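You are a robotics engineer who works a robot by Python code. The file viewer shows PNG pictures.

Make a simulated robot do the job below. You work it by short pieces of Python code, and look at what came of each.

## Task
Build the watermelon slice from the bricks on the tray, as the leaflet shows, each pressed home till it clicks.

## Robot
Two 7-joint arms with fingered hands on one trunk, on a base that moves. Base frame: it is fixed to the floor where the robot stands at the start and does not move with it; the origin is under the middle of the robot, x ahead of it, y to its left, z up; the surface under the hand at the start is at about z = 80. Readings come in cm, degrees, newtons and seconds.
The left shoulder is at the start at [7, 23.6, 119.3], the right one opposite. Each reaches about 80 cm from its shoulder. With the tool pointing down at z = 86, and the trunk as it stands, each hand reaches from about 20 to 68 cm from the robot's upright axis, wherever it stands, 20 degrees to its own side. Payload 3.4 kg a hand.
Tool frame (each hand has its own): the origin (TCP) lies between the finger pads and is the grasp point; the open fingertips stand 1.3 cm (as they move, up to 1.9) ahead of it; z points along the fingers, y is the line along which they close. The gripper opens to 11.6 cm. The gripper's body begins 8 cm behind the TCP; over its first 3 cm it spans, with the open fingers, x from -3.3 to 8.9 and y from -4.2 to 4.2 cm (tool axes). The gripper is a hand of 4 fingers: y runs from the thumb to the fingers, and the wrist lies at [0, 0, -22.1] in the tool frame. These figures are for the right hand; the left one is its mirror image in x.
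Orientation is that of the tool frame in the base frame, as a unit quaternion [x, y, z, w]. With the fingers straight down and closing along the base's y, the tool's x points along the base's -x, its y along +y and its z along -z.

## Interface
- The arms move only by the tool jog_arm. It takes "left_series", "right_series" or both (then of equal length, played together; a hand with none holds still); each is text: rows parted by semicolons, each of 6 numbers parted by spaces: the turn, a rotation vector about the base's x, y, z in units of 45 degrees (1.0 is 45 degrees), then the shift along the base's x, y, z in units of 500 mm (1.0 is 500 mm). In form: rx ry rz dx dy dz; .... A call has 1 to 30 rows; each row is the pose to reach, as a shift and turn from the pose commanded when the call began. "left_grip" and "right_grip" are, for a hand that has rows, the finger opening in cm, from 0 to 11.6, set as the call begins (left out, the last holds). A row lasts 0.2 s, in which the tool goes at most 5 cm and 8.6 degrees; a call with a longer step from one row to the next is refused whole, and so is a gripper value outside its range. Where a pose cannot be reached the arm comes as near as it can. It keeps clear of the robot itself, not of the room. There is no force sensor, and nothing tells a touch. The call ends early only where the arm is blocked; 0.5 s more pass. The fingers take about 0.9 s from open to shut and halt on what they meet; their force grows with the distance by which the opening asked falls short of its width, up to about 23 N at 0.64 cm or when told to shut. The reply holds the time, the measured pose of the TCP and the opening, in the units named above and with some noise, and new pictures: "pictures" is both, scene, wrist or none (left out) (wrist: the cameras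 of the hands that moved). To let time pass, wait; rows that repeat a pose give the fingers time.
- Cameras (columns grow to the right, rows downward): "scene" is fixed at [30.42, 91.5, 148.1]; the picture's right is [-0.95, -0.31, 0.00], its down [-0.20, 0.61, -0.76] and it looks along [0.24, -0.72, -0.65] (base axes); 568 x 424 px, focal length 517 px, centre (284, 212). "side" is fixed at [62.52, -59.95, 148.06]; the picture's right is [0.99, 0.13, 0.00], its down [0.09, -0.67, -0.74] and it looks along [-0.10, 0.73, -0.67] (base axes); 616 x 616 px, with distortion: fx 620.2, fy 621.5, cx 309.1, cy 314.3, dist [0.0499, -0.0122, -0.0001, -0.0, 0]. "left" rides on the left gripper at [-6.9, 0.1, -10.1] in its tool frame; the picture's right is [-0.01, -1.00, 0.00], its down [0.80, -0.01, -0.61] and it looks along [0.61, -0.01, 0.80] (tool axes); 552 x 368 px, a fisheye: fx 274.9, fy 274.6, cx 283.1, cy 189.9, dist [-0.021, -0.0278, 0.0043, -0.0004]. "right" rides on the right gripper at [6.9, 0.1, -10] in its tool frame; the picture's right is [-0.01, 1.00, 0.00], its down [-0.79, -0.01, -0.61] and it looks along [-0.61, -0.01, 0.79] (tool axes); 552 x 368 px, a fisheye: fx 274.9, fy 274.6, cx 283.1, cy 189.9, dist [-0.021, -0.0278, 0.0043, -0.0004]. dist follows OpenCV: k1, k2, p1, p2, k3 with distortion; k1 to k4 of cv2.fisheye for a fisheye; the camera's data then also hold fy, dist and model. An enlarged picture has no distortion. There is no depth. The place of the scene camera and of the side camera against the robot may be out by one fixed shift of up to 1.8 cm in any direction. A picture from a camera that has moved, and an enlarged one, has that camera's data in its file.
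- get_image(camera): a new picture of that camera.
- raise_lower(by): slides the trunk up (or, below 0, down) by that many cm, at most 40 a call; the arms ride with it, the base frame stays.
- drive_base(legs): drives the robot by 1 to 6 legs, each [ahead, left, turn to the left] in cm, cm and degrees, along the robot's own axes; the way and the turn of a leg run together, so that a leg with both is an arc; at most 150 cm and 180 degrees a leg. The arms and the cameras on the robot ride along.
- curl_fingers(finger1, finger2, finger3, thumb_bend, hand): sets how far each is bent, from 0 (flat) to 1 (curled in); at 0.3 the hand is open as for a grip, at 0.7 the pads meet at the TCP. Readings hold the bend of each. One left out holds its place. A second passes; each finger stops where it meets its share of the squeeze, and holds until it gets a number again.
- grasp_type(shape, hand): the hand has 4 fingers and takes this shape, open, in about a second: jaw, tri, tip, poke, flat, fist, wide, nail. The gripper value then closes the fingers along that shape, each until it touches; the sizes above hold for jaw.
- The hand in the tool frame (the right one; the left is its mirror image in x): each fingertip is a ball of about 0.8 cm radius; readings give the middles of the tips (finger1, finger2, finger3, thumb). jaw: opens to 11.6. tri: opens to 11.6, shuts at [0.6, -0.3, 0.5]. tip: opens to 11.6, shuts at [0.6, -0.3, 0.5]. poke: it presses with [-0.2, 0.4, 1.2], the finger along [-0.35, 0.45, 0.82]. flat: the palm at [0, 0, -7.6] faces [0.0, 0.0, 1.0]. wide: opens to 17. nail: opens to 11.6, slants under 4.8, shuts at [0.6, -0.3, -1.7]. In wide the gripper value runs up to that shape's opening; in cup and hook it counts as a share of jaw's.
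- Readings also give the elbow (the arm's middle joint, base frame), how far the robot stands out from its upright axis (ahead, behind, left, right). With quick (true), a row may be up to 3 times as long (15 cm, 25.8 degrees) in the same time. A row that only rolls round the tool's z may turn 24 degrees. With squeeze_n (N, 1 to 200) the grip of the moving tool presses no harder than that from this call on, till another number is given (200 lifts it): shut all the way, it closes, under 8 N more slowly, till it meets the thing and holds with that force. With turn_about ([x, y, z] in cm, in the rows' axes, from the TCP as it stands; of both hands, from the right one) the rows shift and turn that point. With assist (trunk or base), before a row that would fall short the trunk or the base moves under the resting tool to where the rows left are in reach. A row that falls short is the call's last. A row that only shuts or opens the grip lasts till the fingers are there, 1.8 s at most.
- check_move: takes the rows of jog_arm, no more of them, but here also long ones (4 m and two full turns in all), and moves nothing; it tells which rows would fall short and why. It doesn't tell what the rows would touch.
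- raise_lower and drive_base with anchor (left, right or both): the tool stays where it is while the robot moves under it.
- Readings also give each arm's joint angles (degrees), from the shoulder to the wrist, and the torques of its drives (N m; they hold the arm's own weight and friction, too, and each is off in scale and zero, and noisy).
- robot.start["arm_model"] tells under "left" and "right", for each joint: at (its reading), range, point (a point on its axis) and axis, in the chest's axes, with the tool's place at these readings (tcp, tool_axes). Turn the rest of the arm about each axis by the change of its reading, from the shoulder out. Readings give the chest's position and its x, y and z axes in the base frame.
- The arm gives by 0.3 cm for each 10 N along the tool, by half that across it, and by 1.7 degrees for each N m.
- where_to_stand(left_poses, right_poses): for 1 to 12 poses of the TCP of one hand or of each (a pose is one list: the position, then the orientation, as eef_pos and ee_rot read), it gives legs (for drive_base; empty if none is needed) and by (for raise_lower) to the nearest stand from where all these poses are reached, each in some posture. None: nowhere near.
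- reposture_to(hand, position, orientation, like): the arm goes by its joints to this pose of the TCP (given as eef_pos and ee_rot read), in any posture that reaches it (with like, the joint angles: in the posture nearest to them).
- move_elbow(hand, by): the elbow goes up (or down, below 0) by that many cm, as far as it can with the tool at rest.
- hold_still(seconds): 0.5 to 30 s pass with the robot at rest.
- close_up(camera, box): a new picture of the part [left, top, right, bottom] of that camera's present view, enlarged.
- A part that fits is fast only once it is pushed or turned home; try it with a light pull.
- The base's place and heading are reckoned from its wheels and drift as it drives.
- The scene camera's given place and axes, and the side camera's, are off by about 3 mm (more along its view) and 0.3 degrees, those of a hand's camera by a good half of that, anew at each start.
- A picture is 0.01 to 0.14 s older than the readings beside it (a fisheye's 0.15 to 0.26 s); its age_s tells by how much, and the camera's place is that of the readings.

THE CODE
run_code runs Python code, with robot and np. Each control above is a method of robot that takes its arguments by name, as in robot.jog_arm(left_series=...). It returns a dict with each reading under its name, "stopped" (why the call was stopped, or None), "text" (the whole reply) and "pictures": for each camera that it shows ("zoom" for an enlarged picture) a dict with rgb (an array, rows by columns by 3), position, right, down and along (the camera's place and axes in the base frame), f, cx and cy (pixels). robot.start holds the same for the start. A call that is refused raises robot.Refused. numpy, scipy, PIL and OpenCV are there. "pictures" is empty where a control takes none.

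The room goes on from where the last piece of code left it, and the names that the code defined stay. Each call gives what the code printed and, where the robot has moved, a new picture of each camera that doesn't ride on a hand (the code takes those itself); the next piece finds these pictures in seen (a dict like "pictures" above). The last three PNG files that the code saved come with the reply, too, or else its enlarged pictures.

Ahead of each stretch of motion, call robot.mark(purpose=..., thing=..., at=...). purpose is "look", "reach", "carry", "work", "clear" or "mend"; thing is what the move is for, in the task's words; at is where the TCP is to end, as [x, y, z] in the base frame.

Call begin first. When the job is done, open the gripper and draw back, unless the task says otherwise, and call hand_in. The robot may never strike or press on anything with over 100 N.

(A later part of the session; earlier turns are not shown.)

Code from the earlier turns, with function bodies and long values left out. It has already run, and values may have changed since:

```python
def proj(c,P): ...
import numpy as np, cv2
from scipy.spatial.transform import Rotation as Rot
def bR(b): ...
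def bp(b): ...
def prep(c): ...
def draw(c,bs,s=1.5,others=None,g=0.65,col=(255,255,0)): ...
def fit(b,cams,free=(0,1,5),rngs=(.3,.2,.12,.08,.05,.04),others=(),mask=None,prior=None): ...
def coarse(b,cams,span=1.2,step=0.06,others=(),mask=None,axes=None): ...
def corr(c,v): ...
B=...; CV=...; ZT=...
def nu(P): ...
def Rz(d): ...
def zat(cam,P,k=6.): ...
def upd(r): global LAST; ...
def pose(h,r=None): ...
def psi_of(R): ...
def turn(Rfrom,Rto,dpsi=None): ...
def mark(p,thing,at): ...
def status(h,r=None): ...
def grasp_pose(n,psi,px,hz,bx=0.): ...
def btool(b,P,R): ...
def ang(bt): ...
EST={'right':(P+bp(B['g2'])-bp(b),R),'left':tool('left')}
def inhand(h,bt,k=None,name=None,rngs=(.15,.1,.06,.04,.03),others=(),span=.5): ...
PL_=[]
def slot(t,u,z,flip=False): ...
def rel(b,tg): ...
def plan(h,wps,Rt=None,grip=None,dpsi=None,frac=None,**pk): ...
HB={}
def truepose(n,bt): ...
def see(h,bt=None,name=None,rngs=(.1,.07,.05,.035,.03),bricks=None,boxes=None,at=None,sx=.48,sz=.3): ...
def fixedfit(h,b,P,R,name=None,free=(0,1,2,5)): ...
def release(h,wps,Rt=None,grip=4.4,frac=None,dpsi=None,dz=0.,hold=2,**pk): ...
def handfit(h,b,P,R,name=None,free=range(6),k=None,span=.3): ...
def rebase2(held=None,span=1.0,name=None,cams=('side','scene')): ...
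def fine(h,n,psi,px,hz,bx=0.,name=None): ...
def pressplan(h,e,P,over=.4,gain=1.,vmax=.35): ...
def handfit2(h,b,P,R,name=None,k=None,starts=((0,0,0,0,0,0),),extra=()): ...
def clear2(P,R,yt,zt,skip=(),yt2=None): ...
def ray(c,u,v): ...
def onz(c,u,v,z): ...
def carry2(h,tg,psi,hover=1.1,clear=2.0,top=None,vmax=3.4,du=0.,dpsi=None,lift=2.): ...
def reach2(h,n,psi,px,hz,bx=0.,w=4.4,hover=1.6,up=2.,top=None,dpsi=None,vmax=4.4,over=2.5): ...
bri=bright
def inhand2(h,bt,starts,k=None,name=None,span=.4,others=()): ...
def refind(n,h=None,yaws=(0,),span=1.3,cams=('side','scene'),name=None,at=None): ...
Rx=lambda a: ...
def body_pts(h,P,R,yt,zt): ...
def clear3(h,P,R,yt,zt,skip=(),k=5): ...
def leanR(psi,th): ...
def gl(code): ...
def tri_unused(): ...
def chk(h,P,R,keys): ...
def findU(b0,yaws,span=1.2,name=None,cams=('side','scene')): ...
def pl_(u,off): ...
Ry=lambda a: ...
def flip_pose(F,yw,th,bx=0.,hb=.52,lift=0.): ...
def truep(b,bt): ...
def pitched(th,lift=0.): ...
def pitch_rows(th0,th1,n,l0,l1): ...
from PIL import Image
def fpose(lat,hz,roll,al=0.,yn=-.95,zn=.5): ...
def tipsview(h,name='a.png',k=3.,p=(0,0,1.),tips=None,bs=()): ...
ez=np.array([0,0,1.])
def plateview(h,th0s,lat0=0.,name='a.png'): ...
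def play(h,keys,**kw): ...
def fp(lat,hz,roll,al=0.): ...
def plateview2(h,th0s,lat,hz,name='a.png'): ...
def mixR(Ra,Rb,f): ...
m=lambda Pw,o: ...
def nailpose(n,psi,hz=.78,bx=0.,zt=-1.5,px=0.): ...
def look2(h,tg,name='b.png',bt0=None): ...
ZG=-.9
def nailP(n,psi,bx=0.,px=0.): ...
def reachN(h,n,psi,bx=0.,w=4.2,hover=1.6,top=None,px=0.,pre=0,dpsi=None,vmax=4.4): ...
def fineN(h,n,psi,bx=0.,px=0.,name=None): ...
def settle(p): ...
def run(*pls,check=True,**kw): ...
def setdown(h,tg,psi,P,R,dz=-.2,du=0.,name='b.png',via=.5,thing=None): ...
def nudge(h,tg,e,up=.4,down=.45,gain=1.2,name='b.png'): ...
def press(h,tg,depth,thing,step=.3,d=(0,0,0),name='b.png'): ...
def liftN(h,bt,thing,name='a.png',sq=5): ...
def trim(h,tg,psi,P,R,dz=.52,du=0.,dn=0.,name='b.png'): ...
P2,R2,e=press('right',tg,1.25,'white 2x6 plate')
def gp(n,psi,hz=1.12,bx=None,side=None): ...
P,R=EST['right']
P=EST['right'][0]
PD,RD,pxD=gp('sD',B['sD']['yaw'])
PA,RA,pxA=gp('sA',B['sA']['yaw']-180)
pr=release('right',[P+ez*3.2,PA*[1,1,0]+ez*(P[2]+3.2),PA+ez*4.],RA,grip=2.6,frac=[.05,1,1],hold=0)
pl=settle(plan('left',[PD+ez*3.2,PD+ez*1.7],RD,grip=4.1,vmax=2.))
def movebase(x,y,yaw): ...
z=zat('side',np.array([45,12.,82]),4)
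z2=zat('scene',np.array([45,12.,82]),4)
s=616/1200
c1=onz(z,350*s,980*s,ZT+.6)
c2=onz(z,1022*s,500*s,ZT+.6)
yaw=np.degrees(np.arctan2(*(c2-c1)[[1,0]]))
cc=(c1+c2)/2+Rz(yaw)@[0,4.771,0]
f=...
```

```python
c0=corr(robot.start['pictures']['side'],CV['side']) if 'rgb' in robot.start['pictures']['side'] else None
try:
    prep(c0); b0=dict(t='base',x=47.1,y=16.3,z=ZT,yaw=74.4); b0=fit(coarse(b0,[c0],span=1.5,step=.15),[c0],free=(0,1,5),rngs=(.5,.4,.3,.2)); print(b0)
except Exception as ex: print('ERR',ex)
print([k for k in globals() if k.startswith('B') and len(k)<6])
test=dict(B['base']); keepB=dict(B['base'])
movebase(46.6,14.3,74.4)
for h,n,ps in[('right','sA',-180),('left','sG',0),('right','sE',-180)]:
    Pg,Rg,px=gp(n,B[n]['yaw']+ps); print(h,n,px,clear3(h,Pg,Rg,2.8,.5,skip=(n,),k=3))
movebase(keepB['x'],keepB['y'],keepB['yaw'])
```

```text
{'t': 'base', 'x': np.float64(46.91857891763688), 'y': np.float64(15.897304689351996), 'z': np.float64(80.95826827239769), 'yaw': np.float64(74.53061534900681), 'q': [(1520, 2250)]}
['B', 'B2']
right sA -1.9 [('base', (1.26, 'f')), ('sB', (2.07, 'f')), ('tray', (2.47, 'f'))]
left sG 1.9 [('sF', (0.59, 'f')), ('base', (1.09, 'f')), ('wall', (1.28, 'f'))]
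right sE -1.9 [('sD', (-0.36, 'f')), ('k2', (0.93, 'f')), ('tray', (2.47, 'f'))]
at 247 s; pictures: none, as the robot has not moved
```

```python
def fineB(h,n,psi,hz=1.12,bx=None,side=None,name=None):
    bt,z=inhand(h,btool(B[n],*EST[h]),name=name); P,R=truepose(n,bt)
    print(' true-est',(P-EST[h][0]).round(2),turn(EST[h][1],R).round(2),'read',(pose(h)[0]-EST[h][0]).round(2))
    Pg,Rg,px=gp(n,psi,hz,bx,side); w=turn(EST[h][1],R); Rc=Rz(-w[2])@Rg if abs(w[2])<3 else Rg
    EST[h]=(P,EST[h][1]); return Pg,Rc
Pw,Rw=grasp_pose('base',B['base']['yaw']-180,0,2.7)
PD,RD=fineB('left','sD',B['sD']['yaw'])
P,R=EST['right']
mark('mend','slide the build back to its place',Pw)
pr=plan('right',[P+ez*.8,Pw+ez*3.6],Rw,frac=[.1,1],vmax=3.5)
pl=plan('left',[PD+ez*.8,PD],RD,vmax=.8,rnd=.3)
r=run(pr,settle(pl))
r=upd(robot.grasp_type(shape='jaw',hand='right'))
p=plan('right',[Pw],Rw,grip=4.4,vmax=1.3); p['pre']=[(np.zeros(3),np.zeros(3))]
r=run(settle(p)); status('right')
P,R=see('right',name='b.png'); print(bR(B['base']).T@(P-Pw))
btL=inhand2('left',btool(B['sD'],*EST['left']),[(0,0,0)],name='a.png')
```

```text
held [1.411 0.021 3.238] [0.01 0.14 0.28] [(163, 176)]
 true-est [-0.    0.15 -0.08] [-0.14 -0.    0.28] read [ 0.16  0.06 -0.22]
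right 6 rows t=248.3 read-est [ 0.13  0.17 -0.07] [-0.1  -0.31  0.24] w 2.57
left 6 rows t=248.3 read-est [ 0.18 -0.12 -0.17] [ 0.17  0.15 -0.06] w 3.99
right 7 rows t=252.1 read-est [ 0.33  0.21 -0.09] [ 0.16 -0.3   0.08] w 4.41
right t 252.1 P [44.12 11.88 84.07] psi -124.72 tilt [ 0.16 -0.3 ] w 4.41 q [68.2, 31.6, -94.2, 119.8, 65.7, -85.8, 108.3] 
   tq [6.54, -0.08, 2.97, 3.2, -0.26, 0.28, 0.09] tips [[1.95, 3.05, 0.38], [-1.91, 2.96, 0.35], [-1.91, -2.95, 0.4], [1.9, -3.0, 0.39]]
 seen-est [0.097 0.21  0.042] [ 0.24 -0.11  0.11] (1727, 1755, 0.32)
[0.228 0.04  0.042]
 held [ 1.536 -0.026  1.654] [ 0.06 -0.16 -0.24] [(170, 172)]
  tips on brick [[3.5, 2.89, 1.22], [-0.35, 2.84, 1.13], [-0.38, -2.82, 1.14], [3.34, -2.72, 1.13]]
at 252 s; pictures: scene, side, b.png, a.png
```

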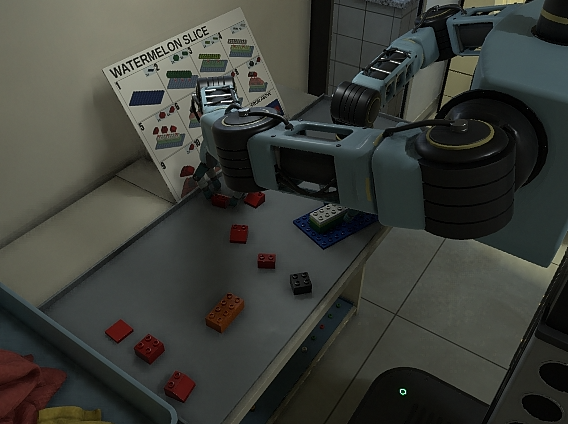

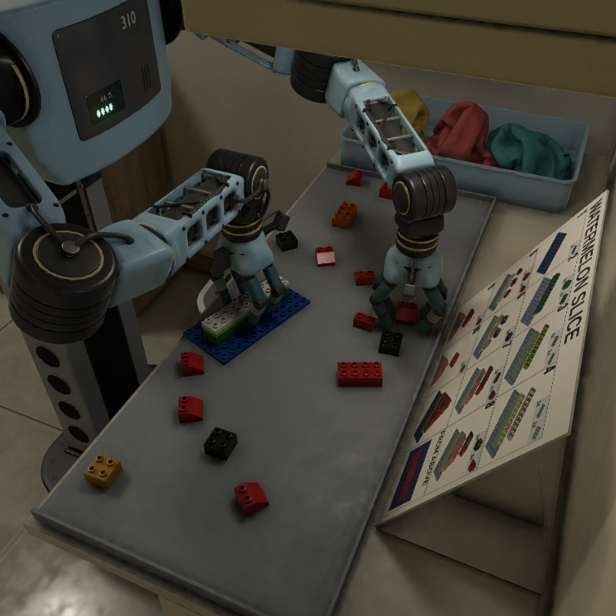

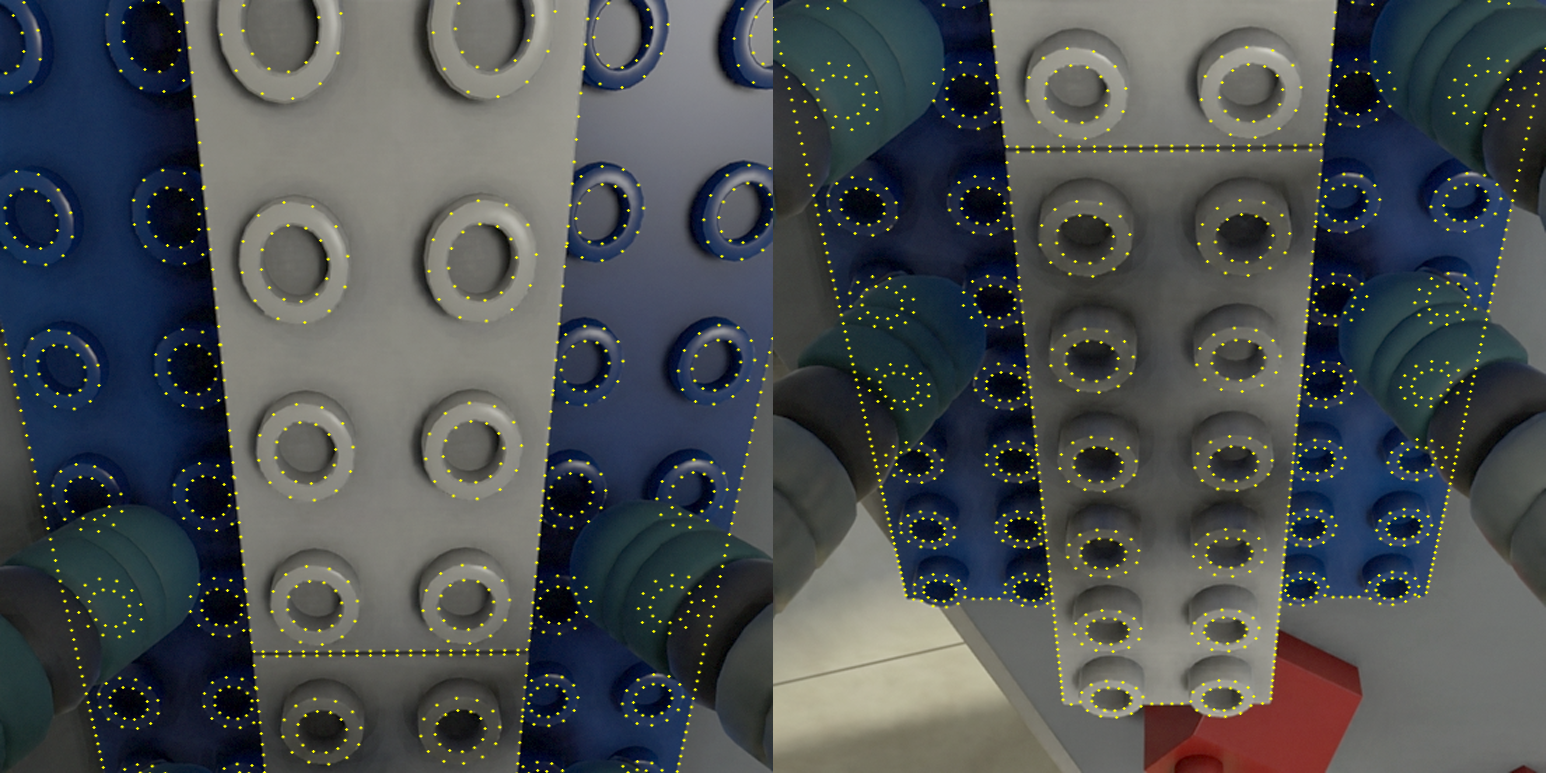

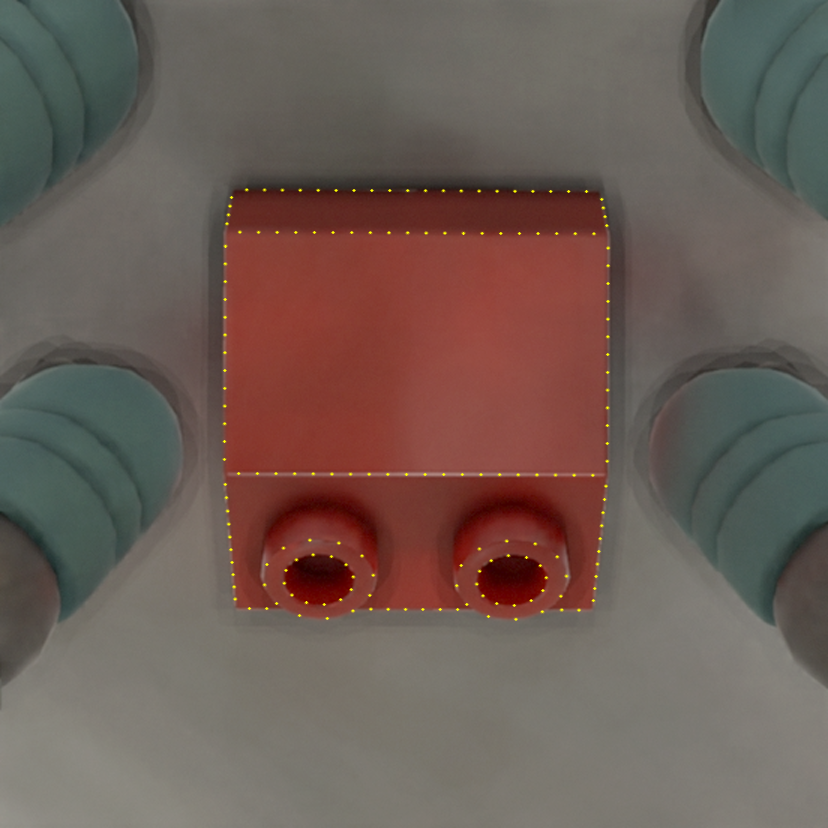

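```python
EST['right']=(P,EST['right'][1])
z6='0 0 0 0 0 0'
r=upd(robot.jog_arm(left_series=z6,right_series=z6,left_grip=0,right_grip=0,squeeze_n=12)); print(r['time_s'],r['left_fingertips'],r['right_fingertips'])
P,R=EST['right']; c=bp(B['base']); dyaw=74.4-B['base']['yaw']; cn=np.array([46.6,14.5,c[2]])
Pn=cn+Rz(dyaw)@(P-c); mark('mend','slide the build back to its place',Pn)
pr=plan('right',[Pn+ez*.05],Rz(dyaw)@R,vmax=1.2,wmax=5.); pr['pre']=[(np.zeros(3),np.zeros(3))]
Pl,Rl=EST['left']; pl=plan('left',[Pl+ez*2.],vmax=.7); pl['pre']=[(np.zeros(3),np.zeros(3))]*2
r=run(pr,pl); print(r['left_fingertips'],r['right_fingertips'])
movebase(46.6,14.5,74.4); rebase2(span=1.,cams=('side',)); print(B['base'])
HB['left']=inhand2('left',btL,[(0,0,0),(0,0,.4),(0,0,2.)],name='a.png')
```

```text
254.5 [[-1.9, 0.42, 0.35], [1.94, 2.09, 0.47], [1.93, -1.72, 0.42], [-1.94, -0.39, 0.37]] [[1.89, 0.27, -0.15], [-1.92, 0.56, -0.08], [-1.89, -0.45, -0.07], [1.91, -0.69, 0.0]]
STOPPED: stopped in row 5 (right hand): the arm was blocked; the commanded pose is now the measured one
right 7 rows t=256.1 read-est [-1.65 -2.17  1.  ] [ -0.25  -0.62 -12.14] w 0.61
left 7 rows t=256.1 read-est [ 0.12 -0.04 -1.66] [0.08 0.08 0.1 ] w 0.22
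time_s: 256.1
left_eef_pos: [68.98, 13.82, 82.92]
left_ee_rot: [0.736, 0.677, 0.0, -0.001]
left_gripper_width: 0.22
left_shape: jaw
left_bend: [0.74, 0.62, 0.64, 0.7]
left_fingertips: [[-1.93, 0.0, 0.08], [1.88, 1.91, 0.43], [1.93, -1.59, 0.34], [-1.93, -0.62, 0.5]]
left_joint angles: [75.7, 3.7, -93.0, 48.0, 81.9, -77.7, 56.7]
left_joint torques: [14.41, -0.61, 4.53, 0.7, -0.03, 0.13, 0.01]
left_elbow: [52.56, 38.26, 112.16]
right_eef_pos: [44.97, 12.56, 85.25]
right_ee_rot: [0.856, 0.517, 0.003, 0.005]
right_gripper_width: 0.61
right_shape: jaw
right_bend: [0.73, 0.71, 0.72, 0.67]
right_fingertips: [[1.9, 0.25, 0.28], [-1.9, 0.68, 0.16], [-1.96, -0.47, 0.31], [1.96, -1.16, 0.37]]
right_joint angles: [70.7, 29.6, -94.0, 118.6, 67.9, -86.5, 102.0]
right_joint torques: [4.28, -0.33, 0.39, 1.27, -0.34, 1.12, 0.25]
right_elbow: [33.41, -15.99, 110.82]
left joints allow a turn about the tool's z of: [220.0, -110.0]
right joints allow a turn about the tool's z of: [90.0, -280.0]
trunk travel left (down, up): [-69.7, 24.3]
robot x, y, heading: [13.44, 26.21, -15.9]
stands out: [62.0, 26.3, 29.5, 40.5]
chest position: [14.1, 26.0, 119.04]
chest axes: [[0.9612, -0.2759, -0.0022], [0.2759, 0.9612, 0.0006], [0.0019, -0.0011, 1.0]]
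stopped in row 5 (right hand): the arm was blocked; the commanded pose is now the measured one
Traceback (most recent call last):
  File "code200", line 8, in <module>
    r=run(pr,pl); print(r['left_fingertips'],r['right_fingertips'])
  File "code182", line 23, in run
    if r.get('stopped'): print(r['text']); raise RuntimeError('stopped')
                                           ^^^^^^^^^^^^^^^^^^^^^^^^^^^^^
RuntimeError: stopped
at 256 s; pictures: scene, side
```

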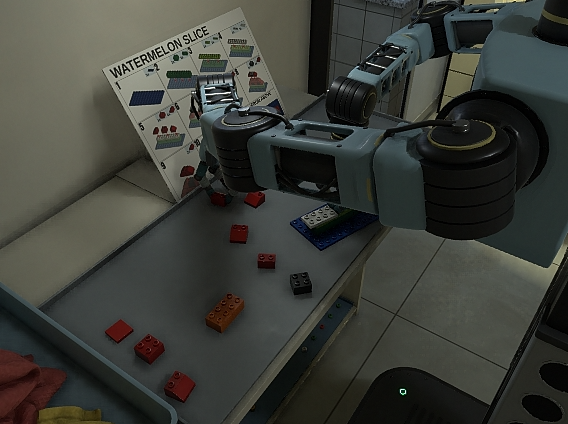

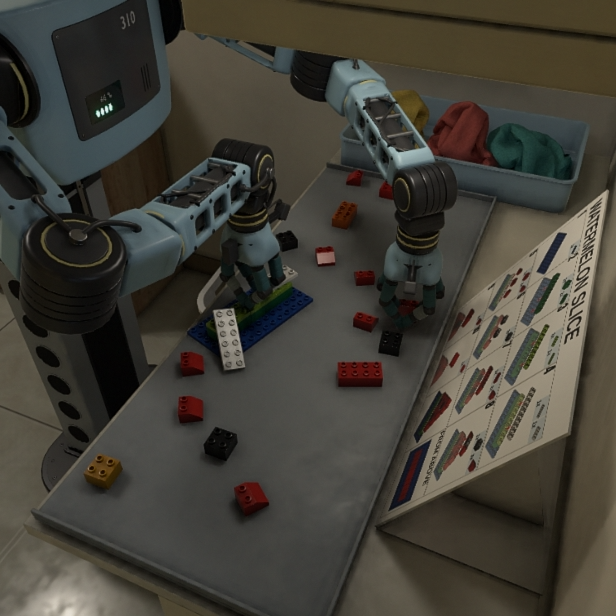

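```python
for h in('left','right'): EST[h]=(pose(h)[0]-np.array([.17,.0,-.05]),pose(h)[1])
z=zat('side',np.array([44,9.,83]),4.5); bri(z,1.8,1300).save('a.png')
z2=zat('scene',np.array([45,14.,83]),5); bri(z2,2.2,1200).save('b.png')
r=robot.get_image(camera='right'); bri(r['pictures']['right'],2.2,1300).save('c.png')
```

```text
at 256 s; pictures: a.png, b.png, c.png
```

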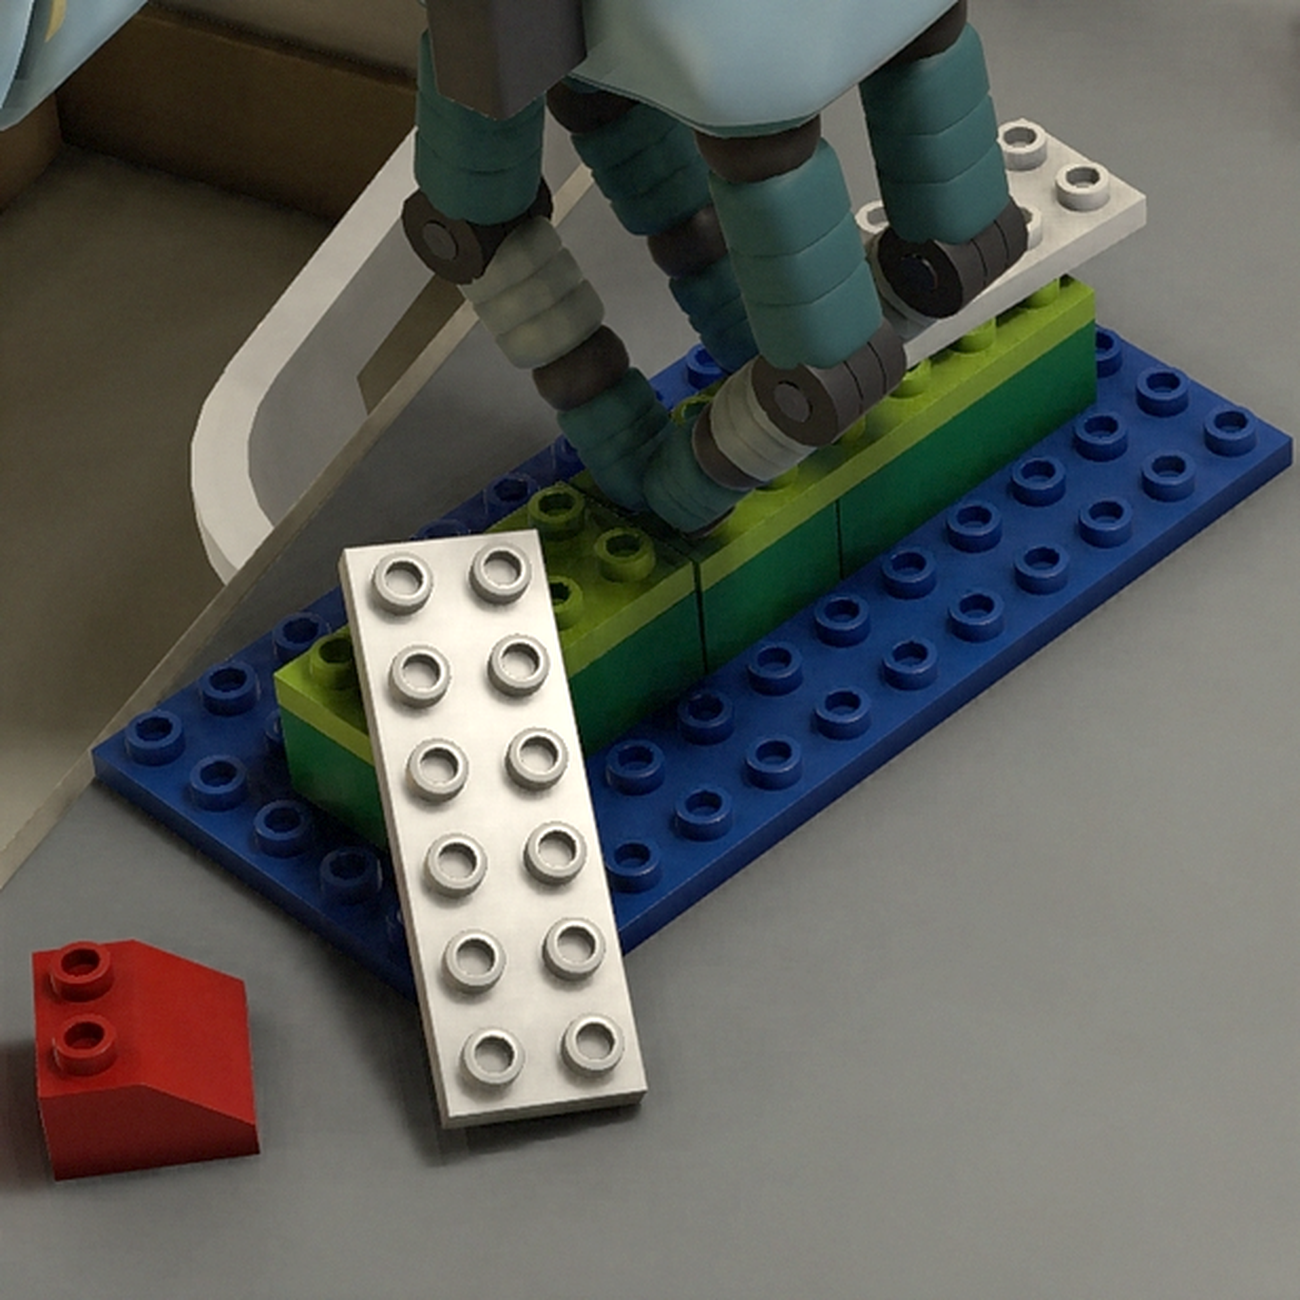

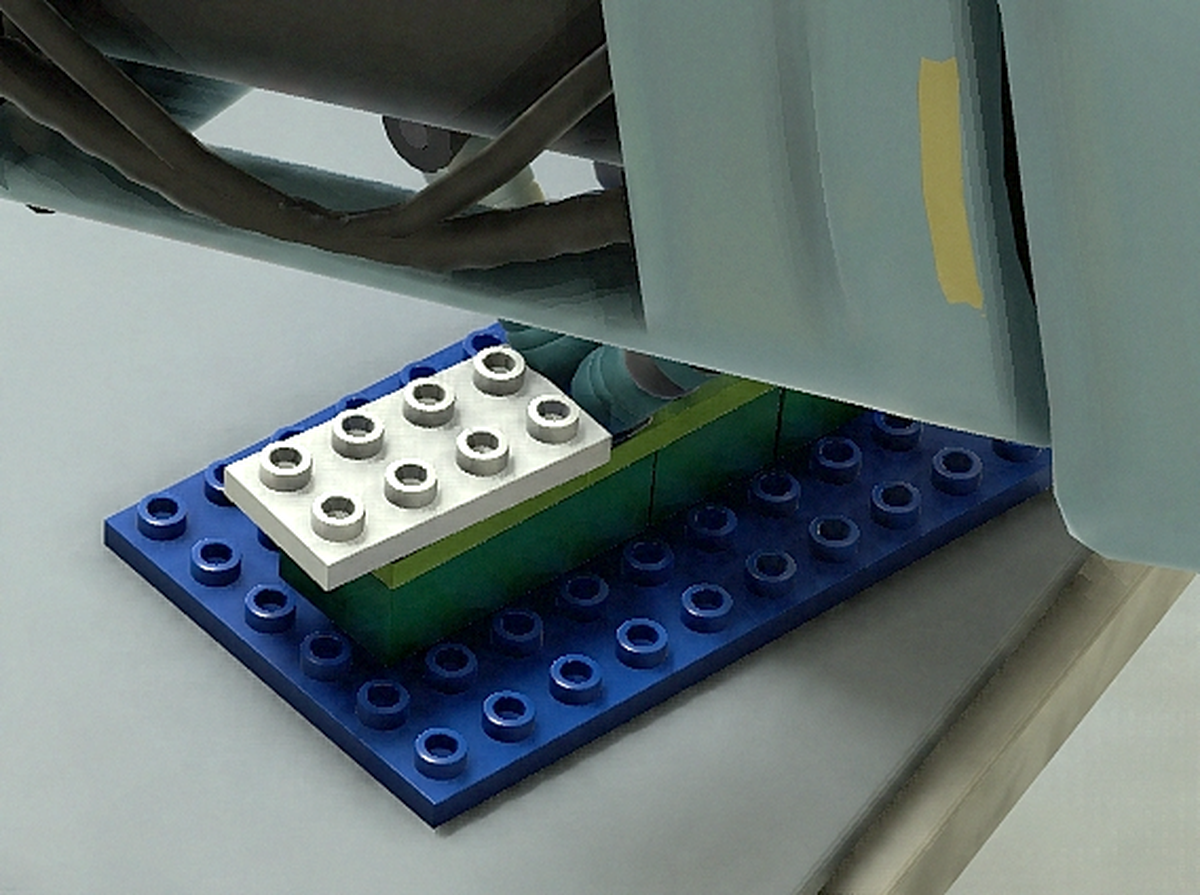

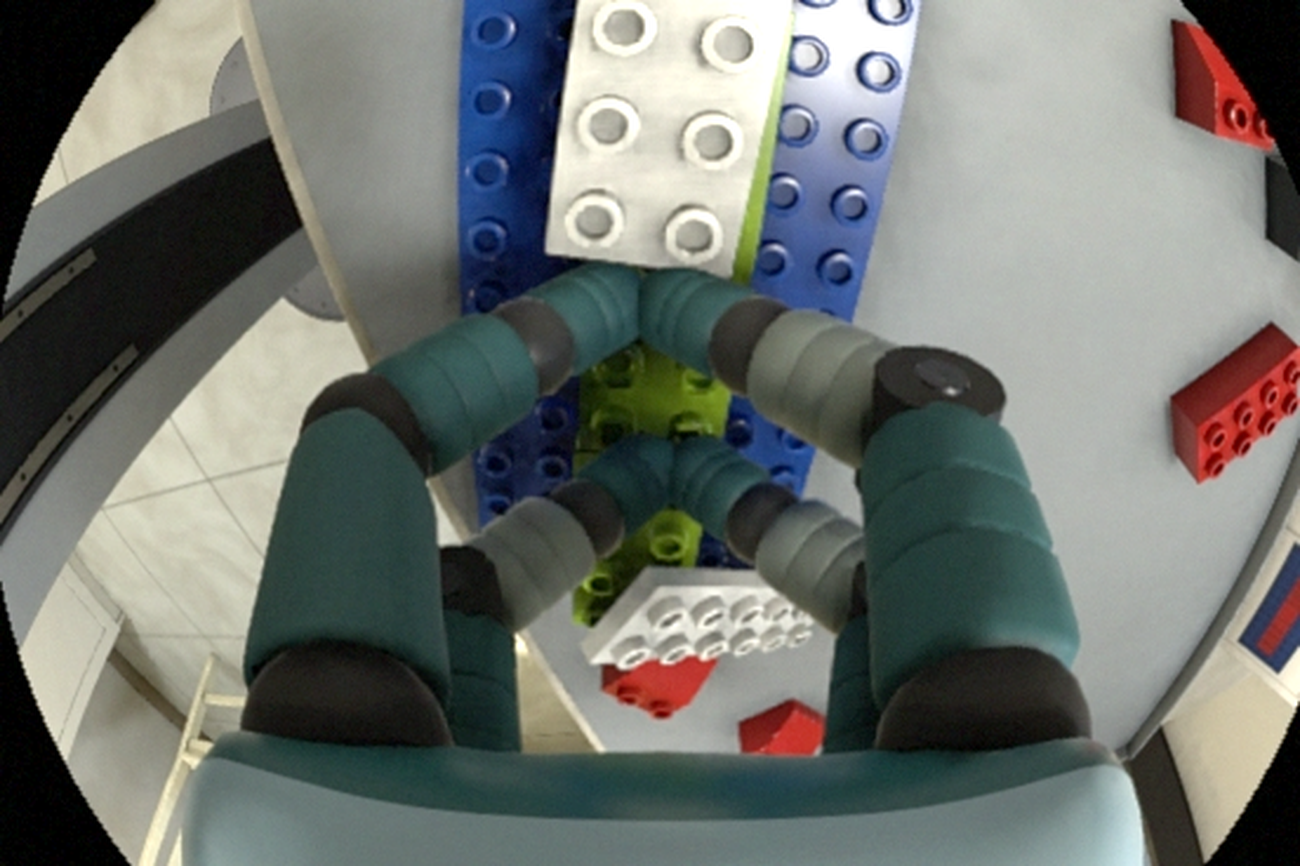

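```python
P,R=EST['right']; Pl,Rl=EST['left']; eu=bR(B['base'])[:,0]
mark('mend','draw the right hand out of the build',P+ez*4.5)
pr=plan('right',[P+ez*.6-eu*.25,P+ez*4.5-eu*.4],vmax=1.3,rnd=.5)
pl=plan('left',[Pl-ez*.3],vmax=.3)
r=run(pr,pl)
r=upd(robot.jog_arm(left_series='0 0 0 0 0 0',left_grip=4.1,squeeze_n=200))
del PL_[-2:]
rebase2(span=1.2,cams=('side',)); print(B['base'])
z=zat('side',np.array([44,9.,83]),4.5); bri(z,1.8,1300).save('a.png')
for b in PL_:
    f=fixedfit('right',b,*EST['right'],free=range(6)); print(b['t'],*rel(f,b),f['q'])
btL=inhand2('left',btL,[(0,0,0),(0,0,.4)],name='b.png')
```

```text
right 5 rows t=258.4 read-est [ 0.05 -0.15 -0.58] [ 0.1   0.06 -0.16] w 0.01
left 5 rows t=258.4 read-est [ 0.34 -0.06  0.05] [ 0.01  0.16 -0.16] w 0.22
 plate moved [ 0.669 -0.14   0.   ] 0.57 [(1033, 1277)]
{'t': 'base', 'x': np.float64(44.28343308206891), 'y': np.float64(12.137282204874062), 'yaw': np.float64(55.765548806539144), 'z': np.float64(80.95826827239769)}
b4 [-0.013 -0.009  0.03 ] [-1.37  0.28  0.4 ] [(81, 113), (39, 105)]
b2 [-0.011 -0.008  0.019] [ 0.04 -0.08  0.38] [(64, 64), (61, 64)]
b4 [0.013 0.001 0.017] [0.11 0.01 0.16] [(104, 104), (136, 156)]
p6 [ 0.012 -0.001 -0.006] [0.48 0.02 0.06] [(348, 489), (229, 511)]
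p4 [-0.01   0.056  0.031] [-1.12  0.08  0.17] [(209, 365), (29, 340)]
 held [1.531 0.021 1.767] [ 0.02 -0.28 -0.15] [(169, 172)]
  tips on brick [[3.47, 2.73, 1.33], [-0.37, 2.88, 1.31], [-0.38, -2.88, 1.36], [3.42, -2.81, 1.36]]
at 260 s; pictures: scene, side, a.png, b.png
```

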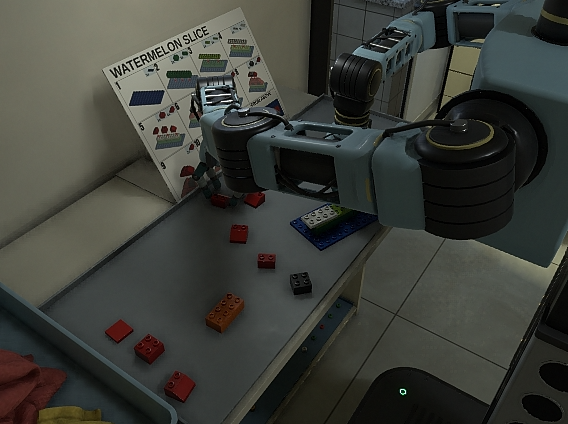

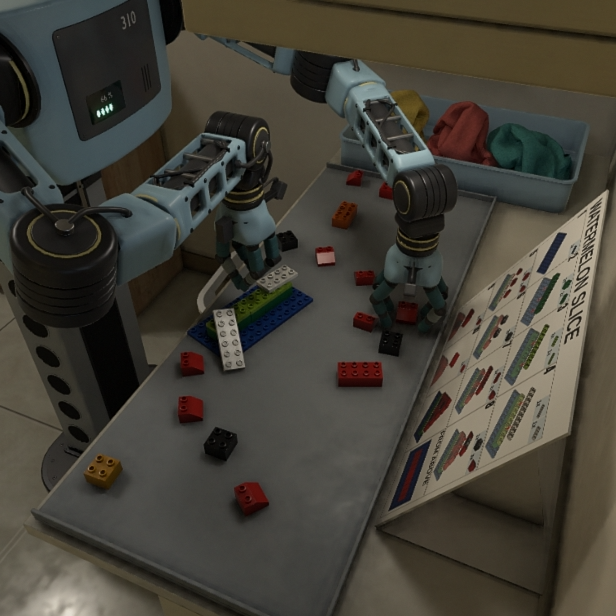

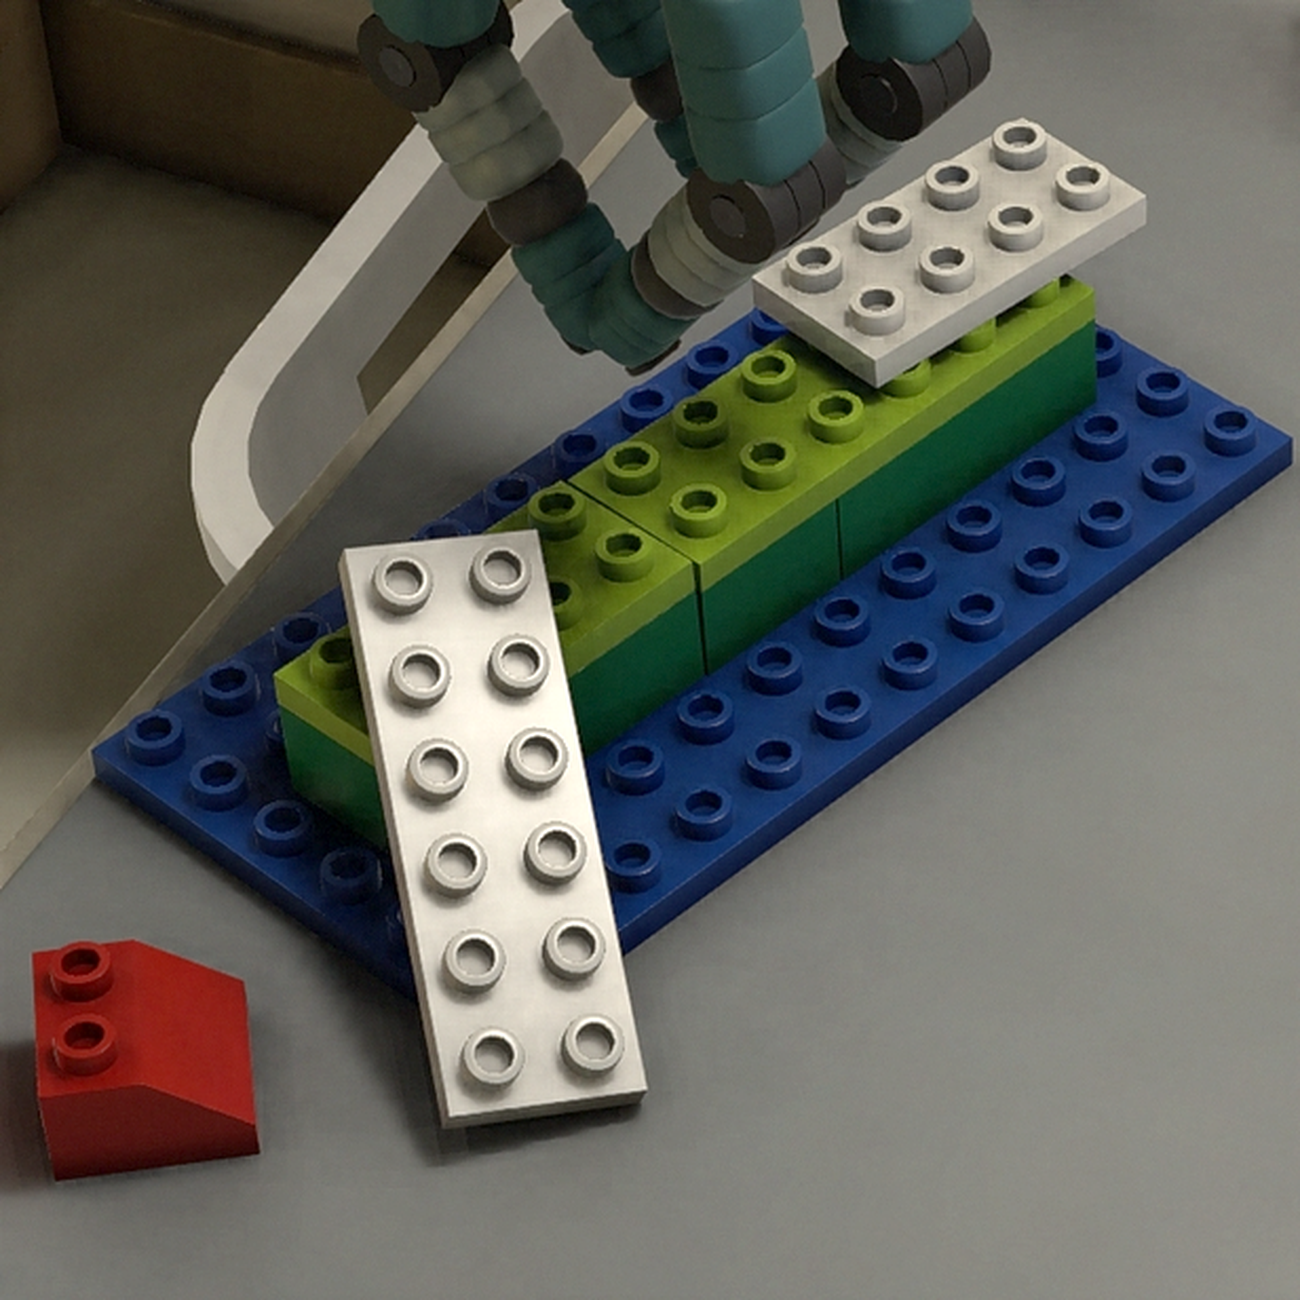

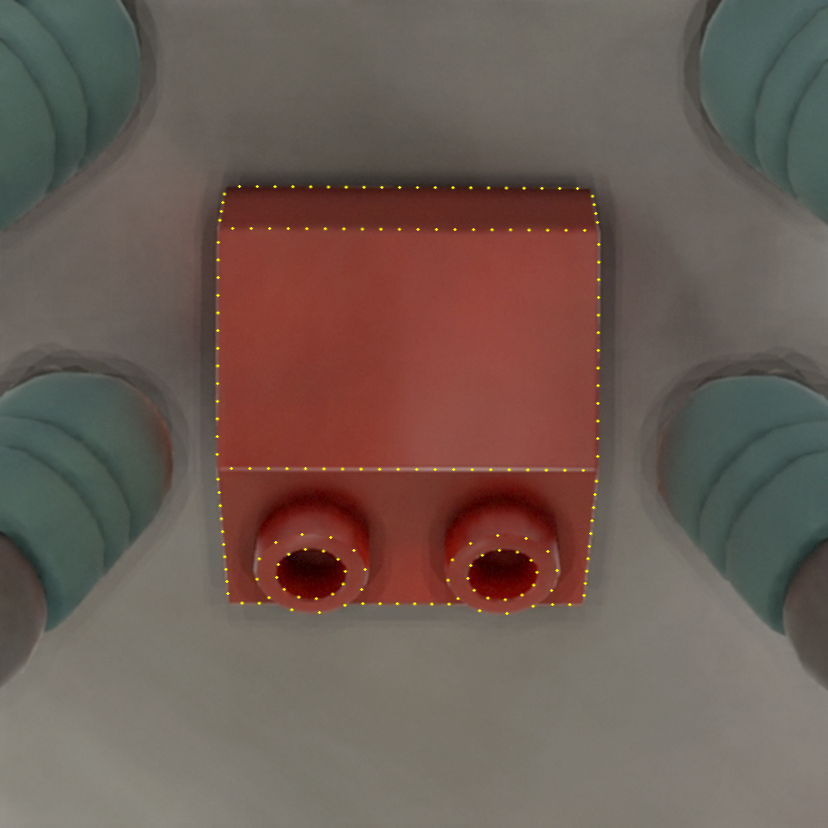

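```python
from scipy.optimize import least_squares
s=616/1300
def pnp(z,t,Pm,uv,x0):
    f=lambda v:(proj(z,v[:3]+np.array(Pm)@Rot.from_rotvec(v[3:]).as_matrix().T)-np.array(uv)*s).ravel()
    o=least_squares(f,x0); v=o.x; Rm=Rot.from_rotvec(v[3:]).as_matrix(); print('res',np.abs(o.fun).max().round(2))
    return dict(t=t,x=v[0],y=v[1],z=v[2],R=Rm,yaw=np.degrees(np.arctan2(Rm[1,0],Rm[0,0])))
Pm=[(4.771,1.571,.603),(4.771,-1.571,.603),(-4.771,-1.571,.603),(-4.771,1.571,.603)]+[(x,y,1.023) for x in(4,2.4,.8,-.8,-2.4,-4) for y in(.8,-.8)]
uv=[(342,549),(538,530),(647,1090),(450,1115),(401,579),(501,569),(419,671),(519,660),(437,765),(537,755),(455,859),(555,848),(473,956),(574,945),(492,1054),(592,1043)]
W6=pnp(z,'p6',Pm,uv,np.r_[43,3,83,Rot.from_matrix(Rz(110)@Ry(-25)).as_rotvec()])
W6=fit(W6,[z],free=range(6),others=[],rngs=(.15,.1,.06,.04)); print(bp(W6),bR(W6).round(3),W6['q'])
print('corners z',[round((bp(W6)+bR(W6)@[a,b,0])[2]-ZT,2) for a in(4.771,-4.771) for b in(1.571,-1.571)])
g=slot('p4',5.9,3.62); zs_=[z,zat('scene',bp(g))]
res=[fit(coarse(dict(g,yaw=g['yaw']+a),zs_,span=.8,step=.08),zs_,free=range(6),rngs=(.2,.15,.1,.06,.04)) for a in(-8,-4,0)]
W4=max(res,key=lambda g:sum(q[0] for q in g['q'])); print(rel(W4,slot('p4',4.8,3.2)),W4['q'])
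Image.fromarray(draw(z,[W6,W4,B['base']],2)).save('a.png')
```

```text
res 1.4
[42.464  4.104 83.423] [[-0.333 -0.884  0.329]
 [ 0.825 -0.442 -0.352]
 [ 0.456  0.154  0.876]] [(497, 540)]
corners z [np.float64(4.88), np.float64(4.4), np.float64(0.53), np.float64(0.05)]
(array([1.659, 0.382, 0.417]), array([-0.17,  0.19, -3.29])) [(350, 361), (359, 365)]
at 260 s; pictures: a.png
```

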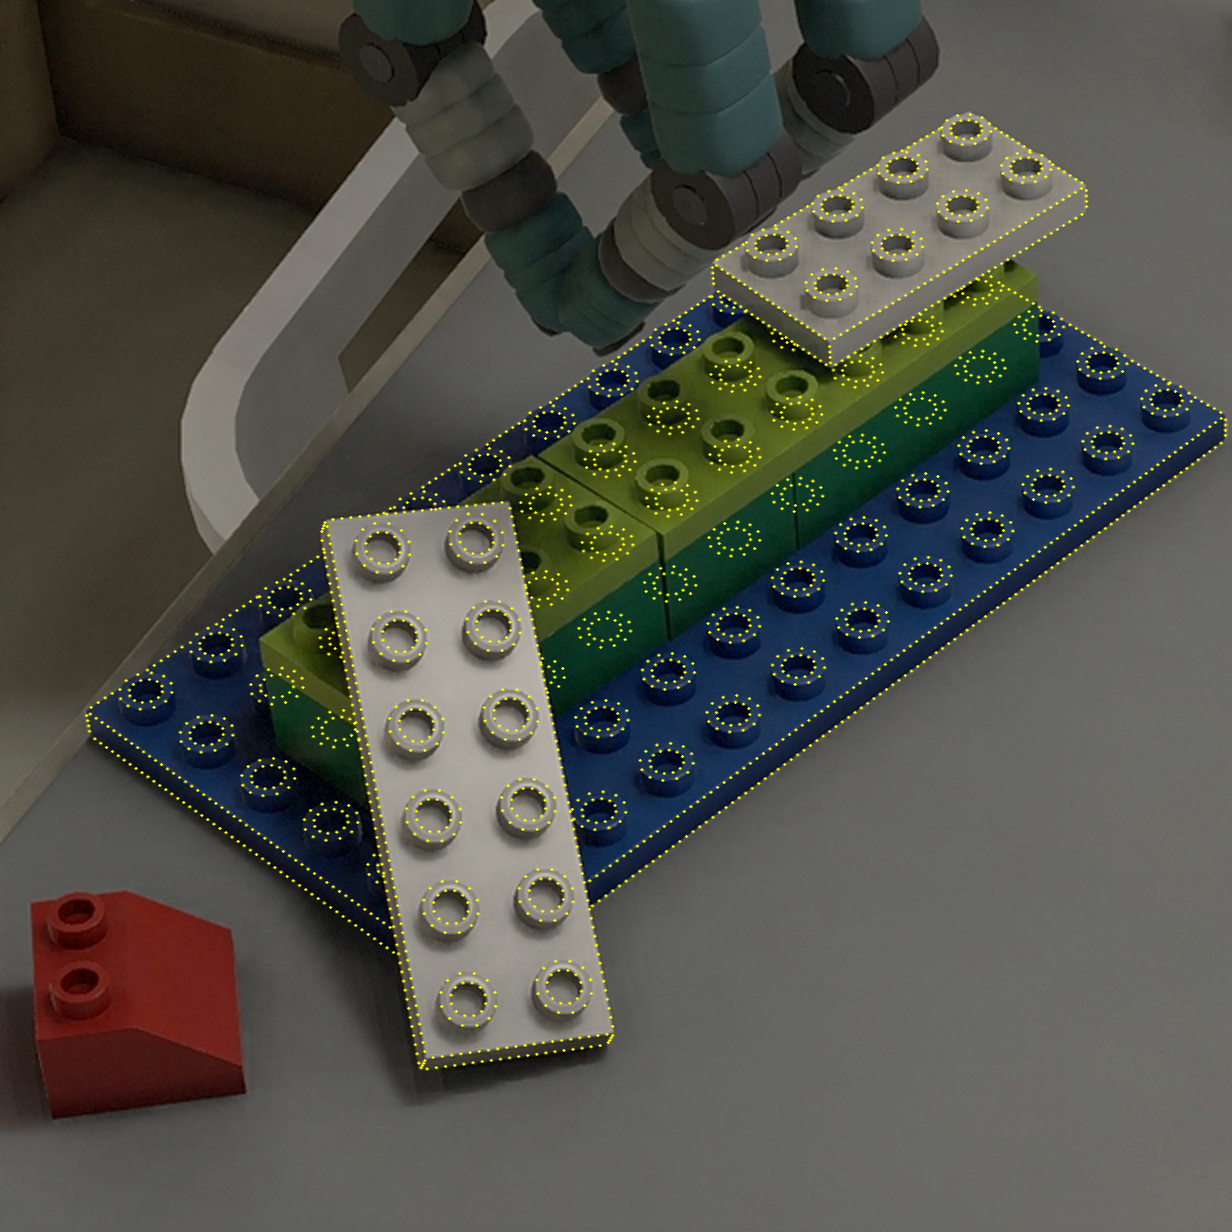

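```python
def nailT(b,dz=0.,bx=0.,flip=False):
    """nail grip on a plate in any pose: tool x along the plate's x"""
    Rp=bR(b); Rt=Rp@(np.diag([-1.,1,-1]) if flip else np.diag([1.,-1,-1])); return bp(b)+Rp@[bx,0,ZG+dz],Rt
Pg,Rg=nailT(W6); nz=bR(W6)[:,2]; print(Pg,psi_of(Rg),clear3('right',Pg,Rg,2.7,-1.5),clear3('right',Pg,Rg,1.6,-1.75))
P,R=EST['right']; chk('right',P,R,[(Pg+nz*4,Rg),(Pg,Rg)])
mark('mend','white 2x6 plate',Pg)
r=upd(robot.grasp_type(shape='nail',hand='right'))
r=run(settle(plan('right',[Pg+nz*4.5,Pg+nz*1.7],Rg,grip=4.3,frac=[1,1],vmax=2.5)),squeeze_n=200); status('right')
bt=inhand2('right',btool(W6,*EST['right']),[(0,0,0)],name='a.png')
```

```text
[42.169  4.421 82.634] -68.01284195165022 [('wall', (0.51, 'f')), ('base', (0.59, 'f')), ('sA', (0.62, 'f')), ('tray', (2.03, 'f')), ('sB', (5.13, 'f'))] [('wall', (-0.03, 'f')), ('base', (0.53, 'f')), ('sA', (1.1, 'f')), ('tray', (2.02, 'f')), ('sB', (5.1, 'f'))]
every row is in reach
right fingertips at the last pose, as now bent (base frame): [[41.7, 6.1, 82.7], [43.0, 3.0, 80.9], [42.4, 2.8, 80.9], [41.1, 5.8, 82.8]]
right 11 rows t=263.2 read-est [ 0.02 -0.04 -0.33] [-0.34  0.08  0.04] w 4.18
right t 263.2 P [42.75  3.78 83.79] psi -68.08 tilt [21.13 19.28] w 4.18 q [63.7, 49.2, -86.9, 105.3, 97.7, -80.7, 12.0] 
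   tq [6.43, 1.37, 2.89, 2.71, 0.22, 0.16, 0.17] tips [[1.94, 2.67, -1.49], [-1.84, 2.76, -1.44], [-1.83, -2.73, -1.49], [1.85, -2.68, -1.47]]
 held [ 0.334 -0.033  0.579] [-0.7   0.08 -0.13] [(459, 466)]
  tips on brick [[1.6, -2.73, 2.03], [-2.18, -2.81, 1.99], [-2.15, 2.68, 2.1], [1.53, 2.62, 2.08]]
at 263 s; pictures: scene, side, a.png
```

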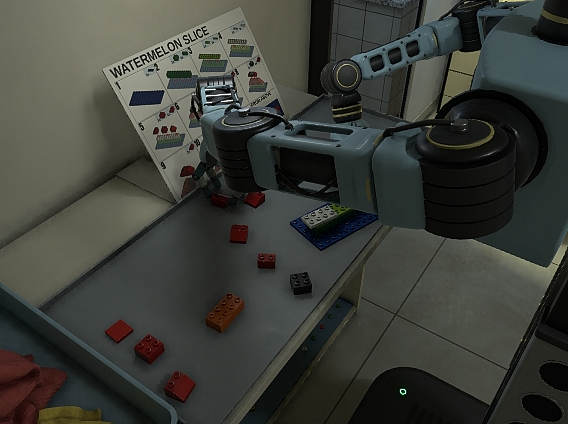

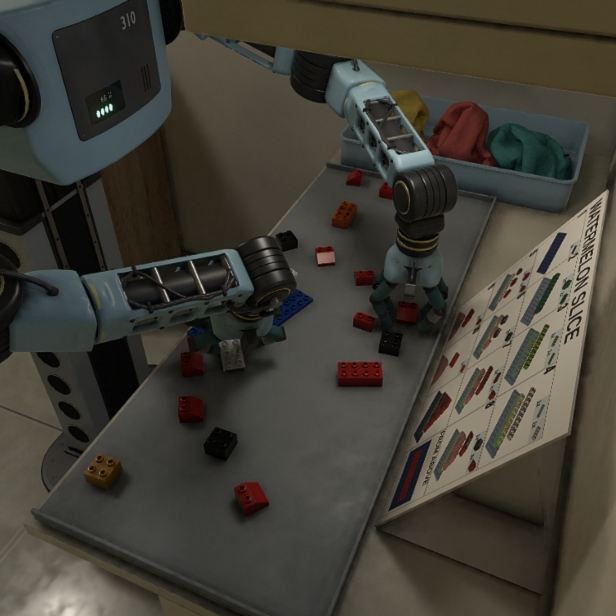

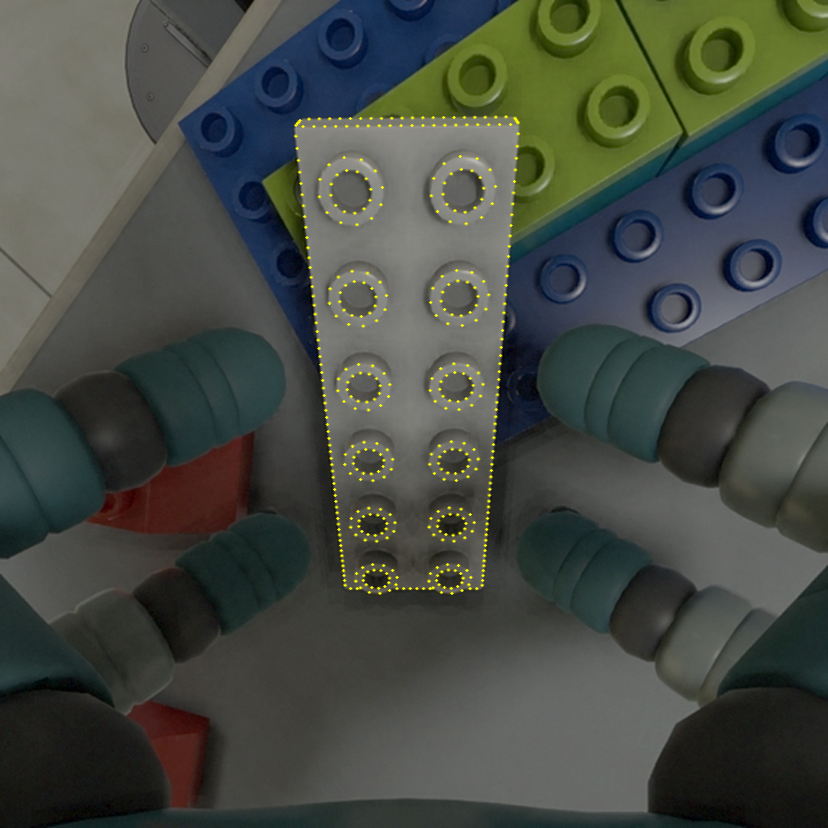

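```python
P,R=EST['right']; Pn=P+R@(bp(bt)-[0,0,-.9]); Rn=R@Rot.from_rotvec(np.radians(ang(bt))).as_matrix()
mark('mend','white 2x6 plate',Pn)
r=run(settle(plan('right',[Pn],Rn,vmax=.6)))
bt=inhand2('right',dict(bt,x=0.,y=0.,z=-.9),[(0,0,0)],name='a.png')
```

```text
right 5 rows t=264.3 read-est [ 0.14 -0.09 -0.3 ] [-0.41  0.21  0.28] w 4.18
 held [ 0.021  0.064 -0.935] [-0.37  0.21  0.06] [(458, 462)]
  tips on brick [[1.92, -2.61, 0.53], [-1.86, -2.7, 0.49], [-1.85, 2.79, 0.58], [1.83, 2.74, 0.55]]
at 264 s; pictures: scene, side, a.png
```

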